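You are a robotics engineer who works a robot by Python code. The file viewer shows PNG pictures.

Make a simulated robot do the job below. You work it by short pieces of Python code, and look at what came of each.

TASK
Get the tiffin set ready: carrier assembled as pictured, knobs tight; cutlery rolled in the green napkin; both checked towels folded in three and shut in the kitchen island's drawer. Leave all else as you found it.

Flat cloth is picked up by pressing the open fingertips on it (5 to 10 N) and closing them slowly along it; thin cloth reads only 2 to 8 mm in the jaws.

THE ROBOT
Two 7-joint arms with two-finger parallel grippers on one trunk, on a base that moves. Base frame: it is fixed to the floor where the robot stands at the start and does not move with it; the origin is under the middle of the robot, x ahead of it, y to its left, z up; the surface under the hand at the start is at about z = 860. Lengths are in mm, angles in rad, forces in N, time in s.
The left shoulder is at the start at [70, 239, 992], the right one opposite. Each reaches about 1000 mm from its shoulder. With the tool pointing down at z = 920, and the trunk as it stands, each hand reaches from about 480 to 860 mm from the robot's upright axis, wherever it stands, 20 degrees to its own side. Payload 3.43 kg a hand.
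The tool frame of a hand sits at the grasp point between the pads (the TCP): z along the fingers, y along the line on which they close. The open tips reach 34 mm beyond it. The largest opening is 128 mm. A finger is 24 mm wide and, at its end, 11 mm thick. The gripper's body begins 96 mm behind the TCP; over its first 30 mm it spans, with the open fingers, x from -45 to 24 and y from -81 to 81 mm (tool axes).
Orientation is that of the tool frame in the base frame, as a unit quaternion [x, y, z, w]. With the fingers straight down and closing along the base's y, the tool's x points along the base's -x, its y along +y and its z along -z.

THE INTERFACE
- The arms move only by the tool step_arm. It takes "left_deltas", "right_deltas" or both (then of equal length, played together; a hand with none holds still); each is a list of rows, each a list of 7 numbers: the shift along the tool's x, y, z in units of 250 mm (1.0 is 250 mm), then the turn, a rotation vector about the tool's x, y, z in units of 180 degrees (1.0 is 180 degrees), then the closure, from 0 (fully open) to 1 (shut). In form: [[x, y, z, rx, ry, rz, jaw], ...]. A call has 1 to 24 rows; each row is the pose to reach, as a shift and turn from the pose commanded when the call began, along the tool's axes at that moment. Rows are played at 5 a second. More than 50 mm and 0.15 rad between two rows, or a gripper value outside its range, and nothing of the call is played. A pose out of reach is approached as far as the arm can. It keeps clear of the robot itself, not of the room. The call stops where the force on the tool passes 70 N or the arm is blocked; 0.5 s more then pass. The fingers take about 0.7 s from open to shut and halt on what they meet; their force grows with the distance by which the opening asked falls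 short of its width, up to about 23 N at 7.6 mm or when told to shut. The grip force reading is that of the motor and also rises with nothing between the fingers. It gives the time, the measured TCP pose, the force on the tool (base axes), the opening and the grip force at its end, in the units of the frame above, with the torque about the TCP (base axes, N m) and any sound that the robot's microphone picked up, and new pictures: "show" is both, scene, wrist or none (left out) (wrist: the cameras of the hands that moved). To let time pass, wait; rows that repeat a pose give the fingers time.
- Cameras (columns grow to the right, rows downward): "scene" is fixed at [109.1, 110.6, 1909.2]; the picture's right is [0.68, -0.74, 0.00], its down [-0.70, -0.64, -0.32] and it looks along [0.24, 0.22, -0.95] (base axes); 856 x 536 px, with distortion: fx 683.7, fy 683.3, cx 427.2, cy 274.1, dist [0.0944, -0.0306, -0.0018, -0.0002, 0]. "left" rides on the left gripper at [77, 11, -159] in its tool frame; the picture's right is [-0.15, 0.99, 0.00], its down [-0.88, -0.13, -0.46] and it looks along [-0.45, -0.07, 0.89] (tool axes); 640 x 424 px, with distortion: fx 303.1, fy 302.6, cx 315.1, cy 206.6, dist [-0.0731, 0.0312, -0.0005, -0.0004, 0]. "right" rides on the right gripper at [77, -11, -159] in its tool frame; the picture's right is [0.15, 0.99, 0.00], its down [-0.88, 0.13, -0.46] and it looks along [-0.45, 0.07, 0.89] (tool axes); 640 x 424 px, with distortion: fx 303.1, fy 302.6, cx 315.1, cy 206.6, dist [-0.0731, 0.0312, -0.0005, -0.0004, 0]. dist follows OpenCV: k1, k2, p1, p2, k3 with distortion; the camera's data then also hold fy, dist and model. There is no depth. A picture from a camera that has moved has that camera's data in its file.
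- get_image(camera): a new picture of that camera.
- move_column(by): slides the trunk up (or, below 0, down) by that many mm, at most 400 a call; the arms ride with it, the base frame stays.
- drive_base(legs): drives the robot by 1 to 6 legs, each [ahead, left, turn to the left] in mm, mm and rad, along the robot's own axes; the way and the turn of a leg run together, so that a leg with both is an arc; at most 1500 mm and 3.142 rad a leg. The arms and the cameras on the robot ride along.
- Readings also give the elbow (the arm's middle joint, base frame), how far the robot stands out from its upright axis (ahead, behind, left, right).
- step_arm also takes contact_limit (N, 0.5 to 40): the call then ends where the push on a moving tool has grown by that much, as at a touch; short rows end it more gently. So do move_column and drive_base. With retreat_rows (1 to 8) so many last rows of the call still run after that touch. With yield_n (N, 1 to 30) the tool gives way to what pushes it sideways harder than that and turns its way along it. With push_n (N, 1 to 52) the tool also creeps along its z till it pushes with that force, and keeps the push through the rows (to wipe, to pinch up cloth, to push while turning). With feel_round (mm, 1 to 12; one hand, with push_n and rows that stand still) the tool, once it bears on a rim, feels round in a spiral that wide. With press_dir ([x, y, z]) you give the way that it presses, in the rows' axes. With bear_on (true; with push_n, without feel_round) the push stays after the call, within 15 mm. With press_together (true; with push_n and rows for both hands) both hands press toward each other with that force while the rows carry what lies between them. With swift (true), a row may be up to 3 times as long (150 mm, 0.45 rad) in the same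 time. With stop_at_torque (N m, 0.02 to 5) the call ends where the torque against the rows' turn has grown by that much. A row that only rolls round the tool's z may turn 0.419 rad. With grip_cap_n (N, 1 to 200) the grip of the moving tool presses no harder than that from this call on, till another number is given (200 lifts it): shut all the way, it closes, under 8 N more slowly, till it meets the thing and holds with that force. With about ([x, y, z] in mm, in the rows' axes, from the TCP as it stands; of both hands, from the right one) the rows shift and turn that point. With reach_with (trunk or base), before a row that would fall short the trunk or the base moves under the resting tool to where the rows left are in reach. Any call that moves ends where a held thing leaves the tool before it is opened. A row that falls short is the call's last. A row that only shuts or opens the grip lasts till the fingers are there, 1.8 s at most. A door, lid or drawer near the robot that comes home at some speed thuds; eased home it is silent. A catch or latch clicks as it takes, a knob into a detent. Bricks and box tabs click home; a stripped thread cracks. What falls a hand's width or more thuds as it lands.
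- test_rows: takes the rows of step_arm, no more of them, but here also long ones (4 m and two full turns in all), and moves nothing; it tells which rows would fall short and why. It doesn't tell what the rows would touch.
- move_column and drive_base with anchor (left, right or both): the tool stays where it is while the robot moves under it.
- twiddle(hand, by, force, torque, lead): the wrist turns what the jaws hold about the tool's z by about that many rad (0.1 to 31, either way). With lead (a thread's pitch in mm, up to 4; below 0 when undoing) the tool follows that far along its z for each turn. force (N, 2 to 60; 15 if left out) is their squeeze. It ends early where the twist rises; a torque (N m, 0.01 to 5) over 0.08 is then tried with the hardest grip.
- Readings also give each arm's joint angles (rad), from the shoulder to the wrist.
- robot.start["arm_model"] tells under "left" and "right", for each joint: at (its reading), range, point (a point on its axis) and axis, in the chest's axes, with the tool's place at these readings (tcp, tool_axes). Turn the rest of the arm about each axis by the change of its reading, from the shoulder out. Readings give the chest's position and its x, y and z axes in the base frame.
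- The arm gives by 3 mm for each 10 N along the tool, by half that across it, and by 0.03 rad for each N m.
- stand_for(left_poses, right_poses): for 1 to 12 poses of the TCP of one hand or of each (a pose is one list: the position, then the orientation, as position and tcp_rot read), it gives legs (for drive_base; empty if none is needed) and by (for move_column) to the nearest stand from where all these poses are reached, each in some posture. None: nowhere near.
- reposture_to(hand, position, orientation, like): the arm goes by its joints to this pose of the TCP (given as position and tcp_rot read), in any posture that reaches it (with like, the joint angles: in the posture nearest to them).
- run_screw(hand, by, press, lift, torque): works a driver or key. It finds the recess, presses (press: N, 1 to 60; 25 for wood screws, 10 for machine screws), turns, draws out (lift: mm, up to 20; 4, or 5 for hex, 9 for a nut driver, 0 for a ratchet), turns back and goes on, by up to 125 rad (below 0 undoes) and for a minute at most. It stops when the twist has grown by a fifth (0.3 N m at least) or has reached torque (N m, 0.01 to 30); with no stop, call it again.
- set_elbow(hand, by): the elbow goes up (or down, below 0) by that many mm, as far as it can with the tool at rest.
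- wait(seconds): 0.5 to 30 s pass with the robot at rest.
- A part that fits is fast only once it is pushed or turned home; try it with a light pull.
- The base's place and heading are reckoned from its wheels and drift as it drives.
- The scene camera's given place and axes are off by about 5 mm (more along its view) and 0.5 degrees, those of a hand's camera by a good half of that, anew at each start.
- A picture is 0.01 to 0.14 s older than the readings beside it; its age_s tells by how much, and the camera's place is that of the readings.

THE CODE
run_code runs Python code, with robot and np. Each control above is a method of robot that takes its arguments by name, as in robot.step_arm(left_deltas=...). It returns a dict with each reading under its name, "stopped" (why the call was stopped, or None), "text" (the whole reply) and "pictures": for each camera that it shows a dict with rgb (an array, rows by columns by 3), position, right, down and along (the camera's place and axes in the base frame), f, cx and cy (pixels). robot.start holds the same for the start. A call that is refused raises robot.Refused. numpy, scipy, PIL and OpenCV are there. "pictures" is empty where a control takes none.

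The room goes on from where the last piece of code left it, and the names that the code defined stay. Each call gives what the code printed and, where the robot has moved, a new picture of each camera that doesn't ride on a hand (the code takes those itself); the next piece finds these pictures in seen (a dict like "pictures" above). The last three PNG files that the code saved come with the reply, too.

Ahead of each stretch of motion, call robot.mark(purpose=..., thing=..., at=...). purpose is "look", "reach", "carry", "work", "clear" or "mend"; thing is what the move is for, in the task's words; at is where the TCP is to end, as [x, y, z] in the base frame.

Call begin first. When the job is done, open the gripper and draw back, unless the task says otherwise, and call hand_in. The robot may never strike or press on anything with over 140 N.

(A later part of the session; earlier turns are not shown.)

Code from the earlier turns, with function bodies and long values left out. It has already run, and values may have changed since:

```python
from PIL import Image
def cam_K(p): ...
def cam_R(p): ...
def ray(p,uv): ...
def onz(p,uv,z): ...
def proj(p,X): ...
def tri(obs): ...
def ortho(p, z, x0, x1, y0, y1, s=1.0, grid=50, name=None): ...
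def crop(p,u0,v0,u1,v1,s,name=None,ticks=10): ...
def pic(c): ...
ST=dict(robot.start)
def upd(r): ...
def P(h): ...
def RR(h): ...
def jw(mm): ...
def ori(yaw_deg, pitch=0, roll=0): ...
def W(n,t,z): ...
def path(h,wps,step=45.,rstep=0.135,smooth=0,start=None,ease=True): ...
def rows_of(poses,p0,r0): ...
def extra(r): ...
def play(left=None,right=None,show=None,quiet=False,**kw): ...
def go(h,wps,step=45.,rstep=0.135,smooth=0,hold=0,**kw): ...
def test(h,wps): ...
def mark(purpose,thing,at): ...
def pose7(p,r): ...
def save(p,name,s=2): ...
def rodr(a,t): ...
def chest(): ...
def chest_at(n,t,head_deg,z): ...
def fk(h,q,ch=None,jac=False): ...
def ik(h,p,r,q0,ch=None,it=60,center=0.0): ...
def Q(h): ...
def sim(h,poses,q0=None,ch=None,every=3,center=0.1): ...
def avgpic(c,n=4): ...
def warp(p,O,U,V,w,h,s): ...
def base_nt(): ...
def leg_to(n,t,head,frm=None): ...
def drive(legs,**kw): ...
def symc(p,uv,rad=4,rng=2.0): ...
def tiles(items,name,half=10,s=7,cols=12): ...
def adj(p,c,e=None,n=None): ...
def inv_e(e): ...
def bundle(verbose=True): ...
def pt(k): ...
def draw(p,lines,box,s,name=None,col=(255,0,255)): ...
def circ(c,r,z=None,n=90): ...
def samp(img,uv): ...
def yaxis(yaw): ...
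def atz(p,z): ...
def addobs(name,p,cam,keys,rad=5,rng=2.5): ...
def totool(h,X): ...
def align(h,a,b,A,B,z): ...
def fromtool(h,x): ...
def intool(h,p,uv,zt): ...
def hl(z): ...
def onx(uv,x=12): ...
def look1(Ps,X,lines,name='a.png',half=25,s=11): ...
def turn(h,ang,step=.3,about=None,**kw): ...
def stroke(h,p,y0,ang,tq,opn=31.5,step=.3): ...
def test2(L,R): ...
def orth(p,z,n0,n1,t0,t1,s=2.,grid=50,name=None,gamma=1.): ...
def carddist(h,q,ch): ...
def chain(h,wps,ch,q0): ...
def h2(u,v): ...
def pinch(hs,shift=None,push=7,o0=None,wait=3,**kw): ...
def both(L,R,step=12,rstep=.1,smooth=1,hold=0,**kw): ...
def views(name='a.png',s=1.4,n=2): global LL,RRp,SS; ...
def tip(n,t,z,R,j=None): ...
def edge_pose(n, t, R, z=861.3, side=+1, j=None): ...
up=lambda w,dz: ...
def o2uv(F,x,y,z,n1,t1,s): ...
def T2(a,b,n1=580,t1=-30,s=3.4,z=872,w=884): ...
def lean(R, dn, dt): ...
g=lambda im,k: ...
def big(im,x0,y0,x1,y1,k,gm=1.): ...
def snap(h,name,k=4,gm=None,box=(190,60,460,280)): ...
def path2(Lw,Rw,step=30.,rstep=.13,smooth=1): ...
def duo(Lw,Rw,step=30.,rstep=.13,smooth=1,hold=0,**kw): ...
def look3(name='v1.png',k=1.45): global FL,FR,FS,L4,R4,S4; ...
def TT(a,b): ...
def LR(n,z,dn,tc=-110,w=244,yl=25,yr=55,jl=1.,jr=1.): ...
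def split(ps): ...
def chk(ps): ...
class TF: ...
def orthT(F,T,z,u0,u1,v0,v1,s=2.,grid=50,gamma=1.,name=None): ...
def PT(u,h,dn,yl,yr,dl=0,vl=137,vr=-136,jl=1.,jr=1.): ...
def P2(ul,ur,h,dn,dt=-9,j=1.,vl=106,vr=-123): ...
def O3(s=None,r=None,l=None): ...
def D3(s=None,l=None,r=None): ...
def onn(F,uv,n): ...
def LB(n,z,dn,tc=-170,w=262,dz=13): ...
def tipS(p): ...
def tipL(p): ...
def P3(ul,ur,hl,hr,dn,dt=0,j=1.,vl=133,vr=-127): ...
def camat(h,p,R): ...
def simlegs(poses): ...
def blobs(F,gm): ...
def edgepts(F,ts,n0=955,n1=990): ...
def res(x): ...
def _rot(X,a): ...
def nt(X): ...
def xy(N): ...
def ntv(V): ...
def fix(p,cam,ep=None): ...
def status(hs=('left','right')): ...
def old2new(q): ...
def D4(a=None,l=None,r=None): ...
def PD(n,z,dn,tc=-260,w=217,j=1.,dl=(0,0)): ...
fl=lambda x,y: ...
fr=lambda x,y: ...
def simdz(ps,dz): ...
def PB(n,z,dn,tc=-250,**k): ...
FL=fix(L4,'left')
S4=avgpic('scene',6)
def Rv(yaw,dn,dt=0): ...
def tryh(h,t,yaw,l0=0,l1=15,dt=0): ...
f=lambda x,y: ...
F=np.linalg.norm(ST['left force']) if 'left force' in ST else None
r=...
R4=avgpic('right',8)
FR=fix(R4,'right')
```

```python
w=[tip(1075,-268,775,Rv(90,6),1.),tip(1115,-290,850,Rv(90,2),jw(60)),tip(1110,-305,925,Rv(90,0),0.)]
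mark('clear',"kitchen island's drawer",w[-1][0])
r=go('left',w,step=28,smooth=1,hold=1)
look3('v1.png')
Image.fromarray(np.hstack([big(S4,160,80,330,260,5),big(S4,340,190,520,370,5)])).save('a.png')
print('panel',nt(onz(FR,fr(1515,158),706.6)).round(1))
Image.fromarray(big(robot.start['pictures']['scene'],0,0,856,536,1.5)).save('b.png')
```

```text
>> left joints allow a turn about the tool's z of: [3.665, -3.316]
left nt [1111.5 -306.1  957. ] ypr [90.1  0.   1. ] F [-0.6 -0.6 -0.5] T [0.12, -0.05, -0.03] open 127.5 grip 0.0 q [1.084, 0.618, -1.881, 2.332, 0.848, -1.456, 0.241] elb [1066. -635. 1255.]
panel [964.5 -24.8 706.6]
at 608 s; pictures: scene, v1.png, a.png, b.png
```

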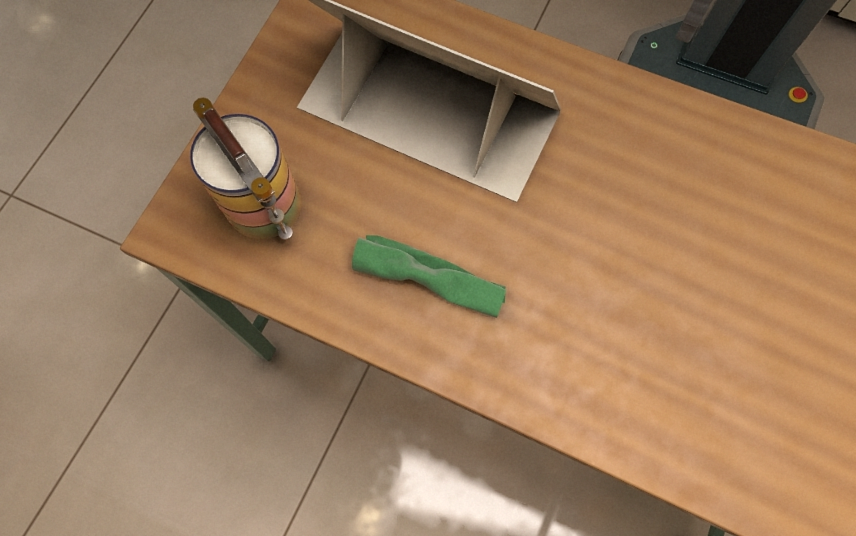

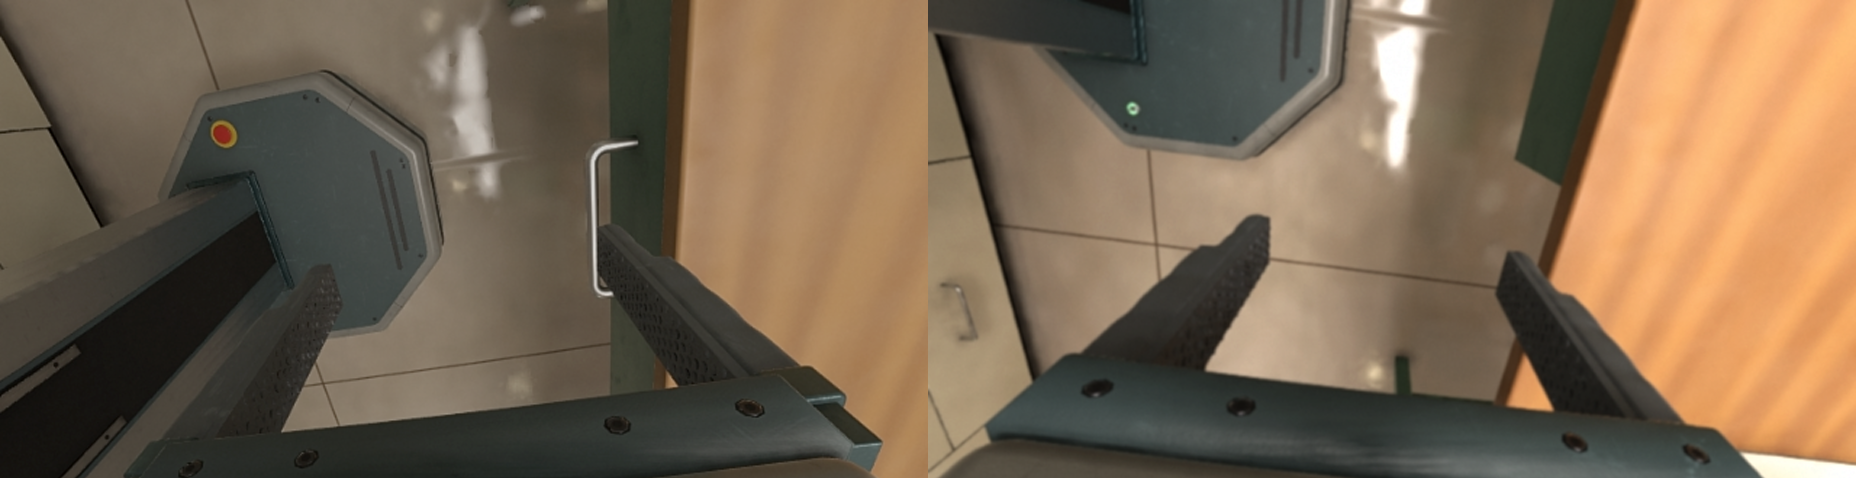

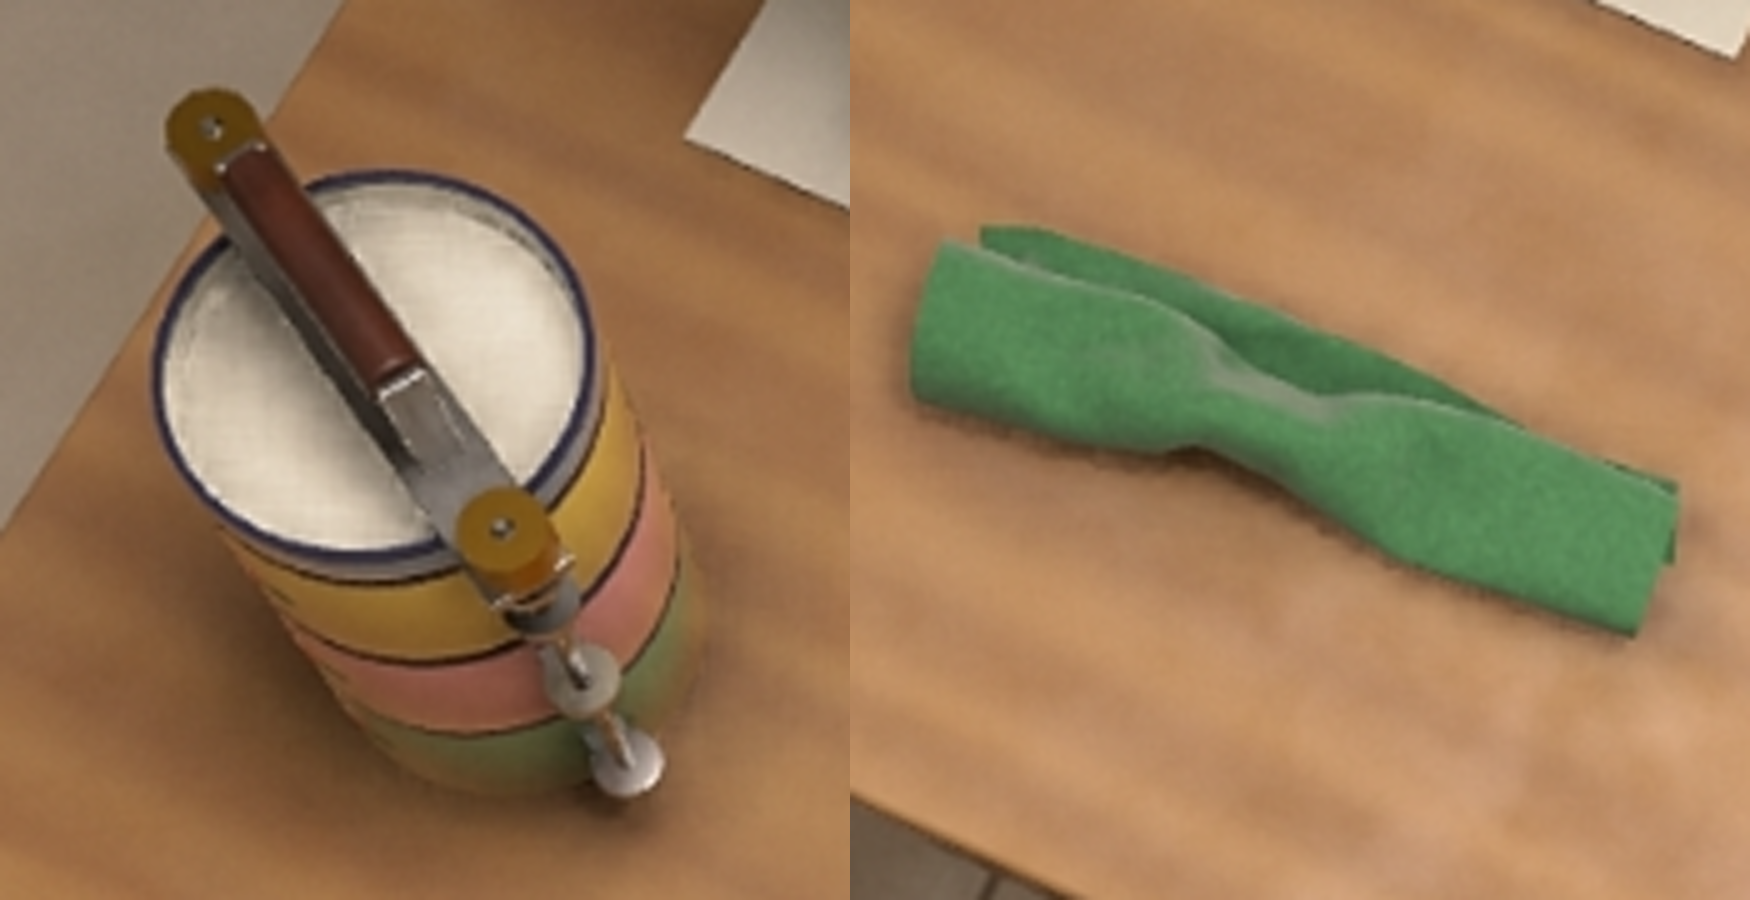

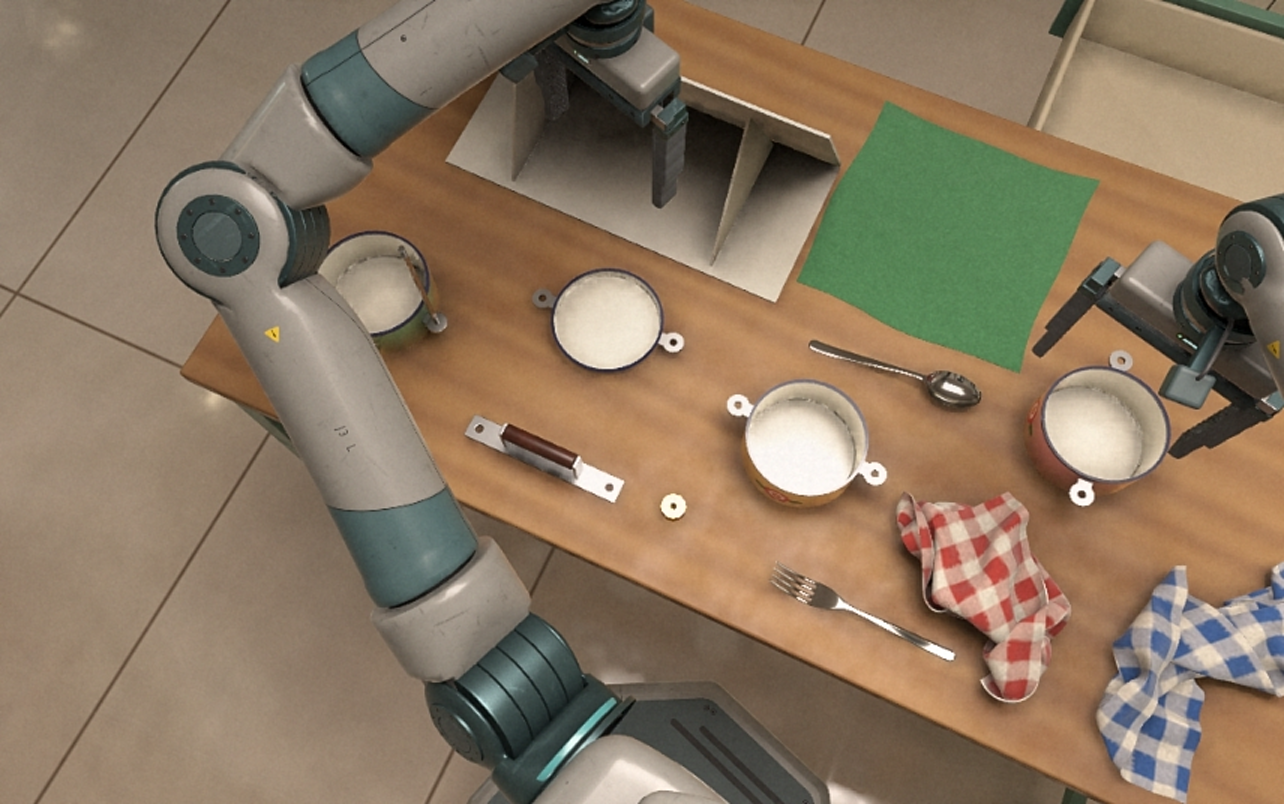

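Request:
hand_in()

```text
Handed in.
```

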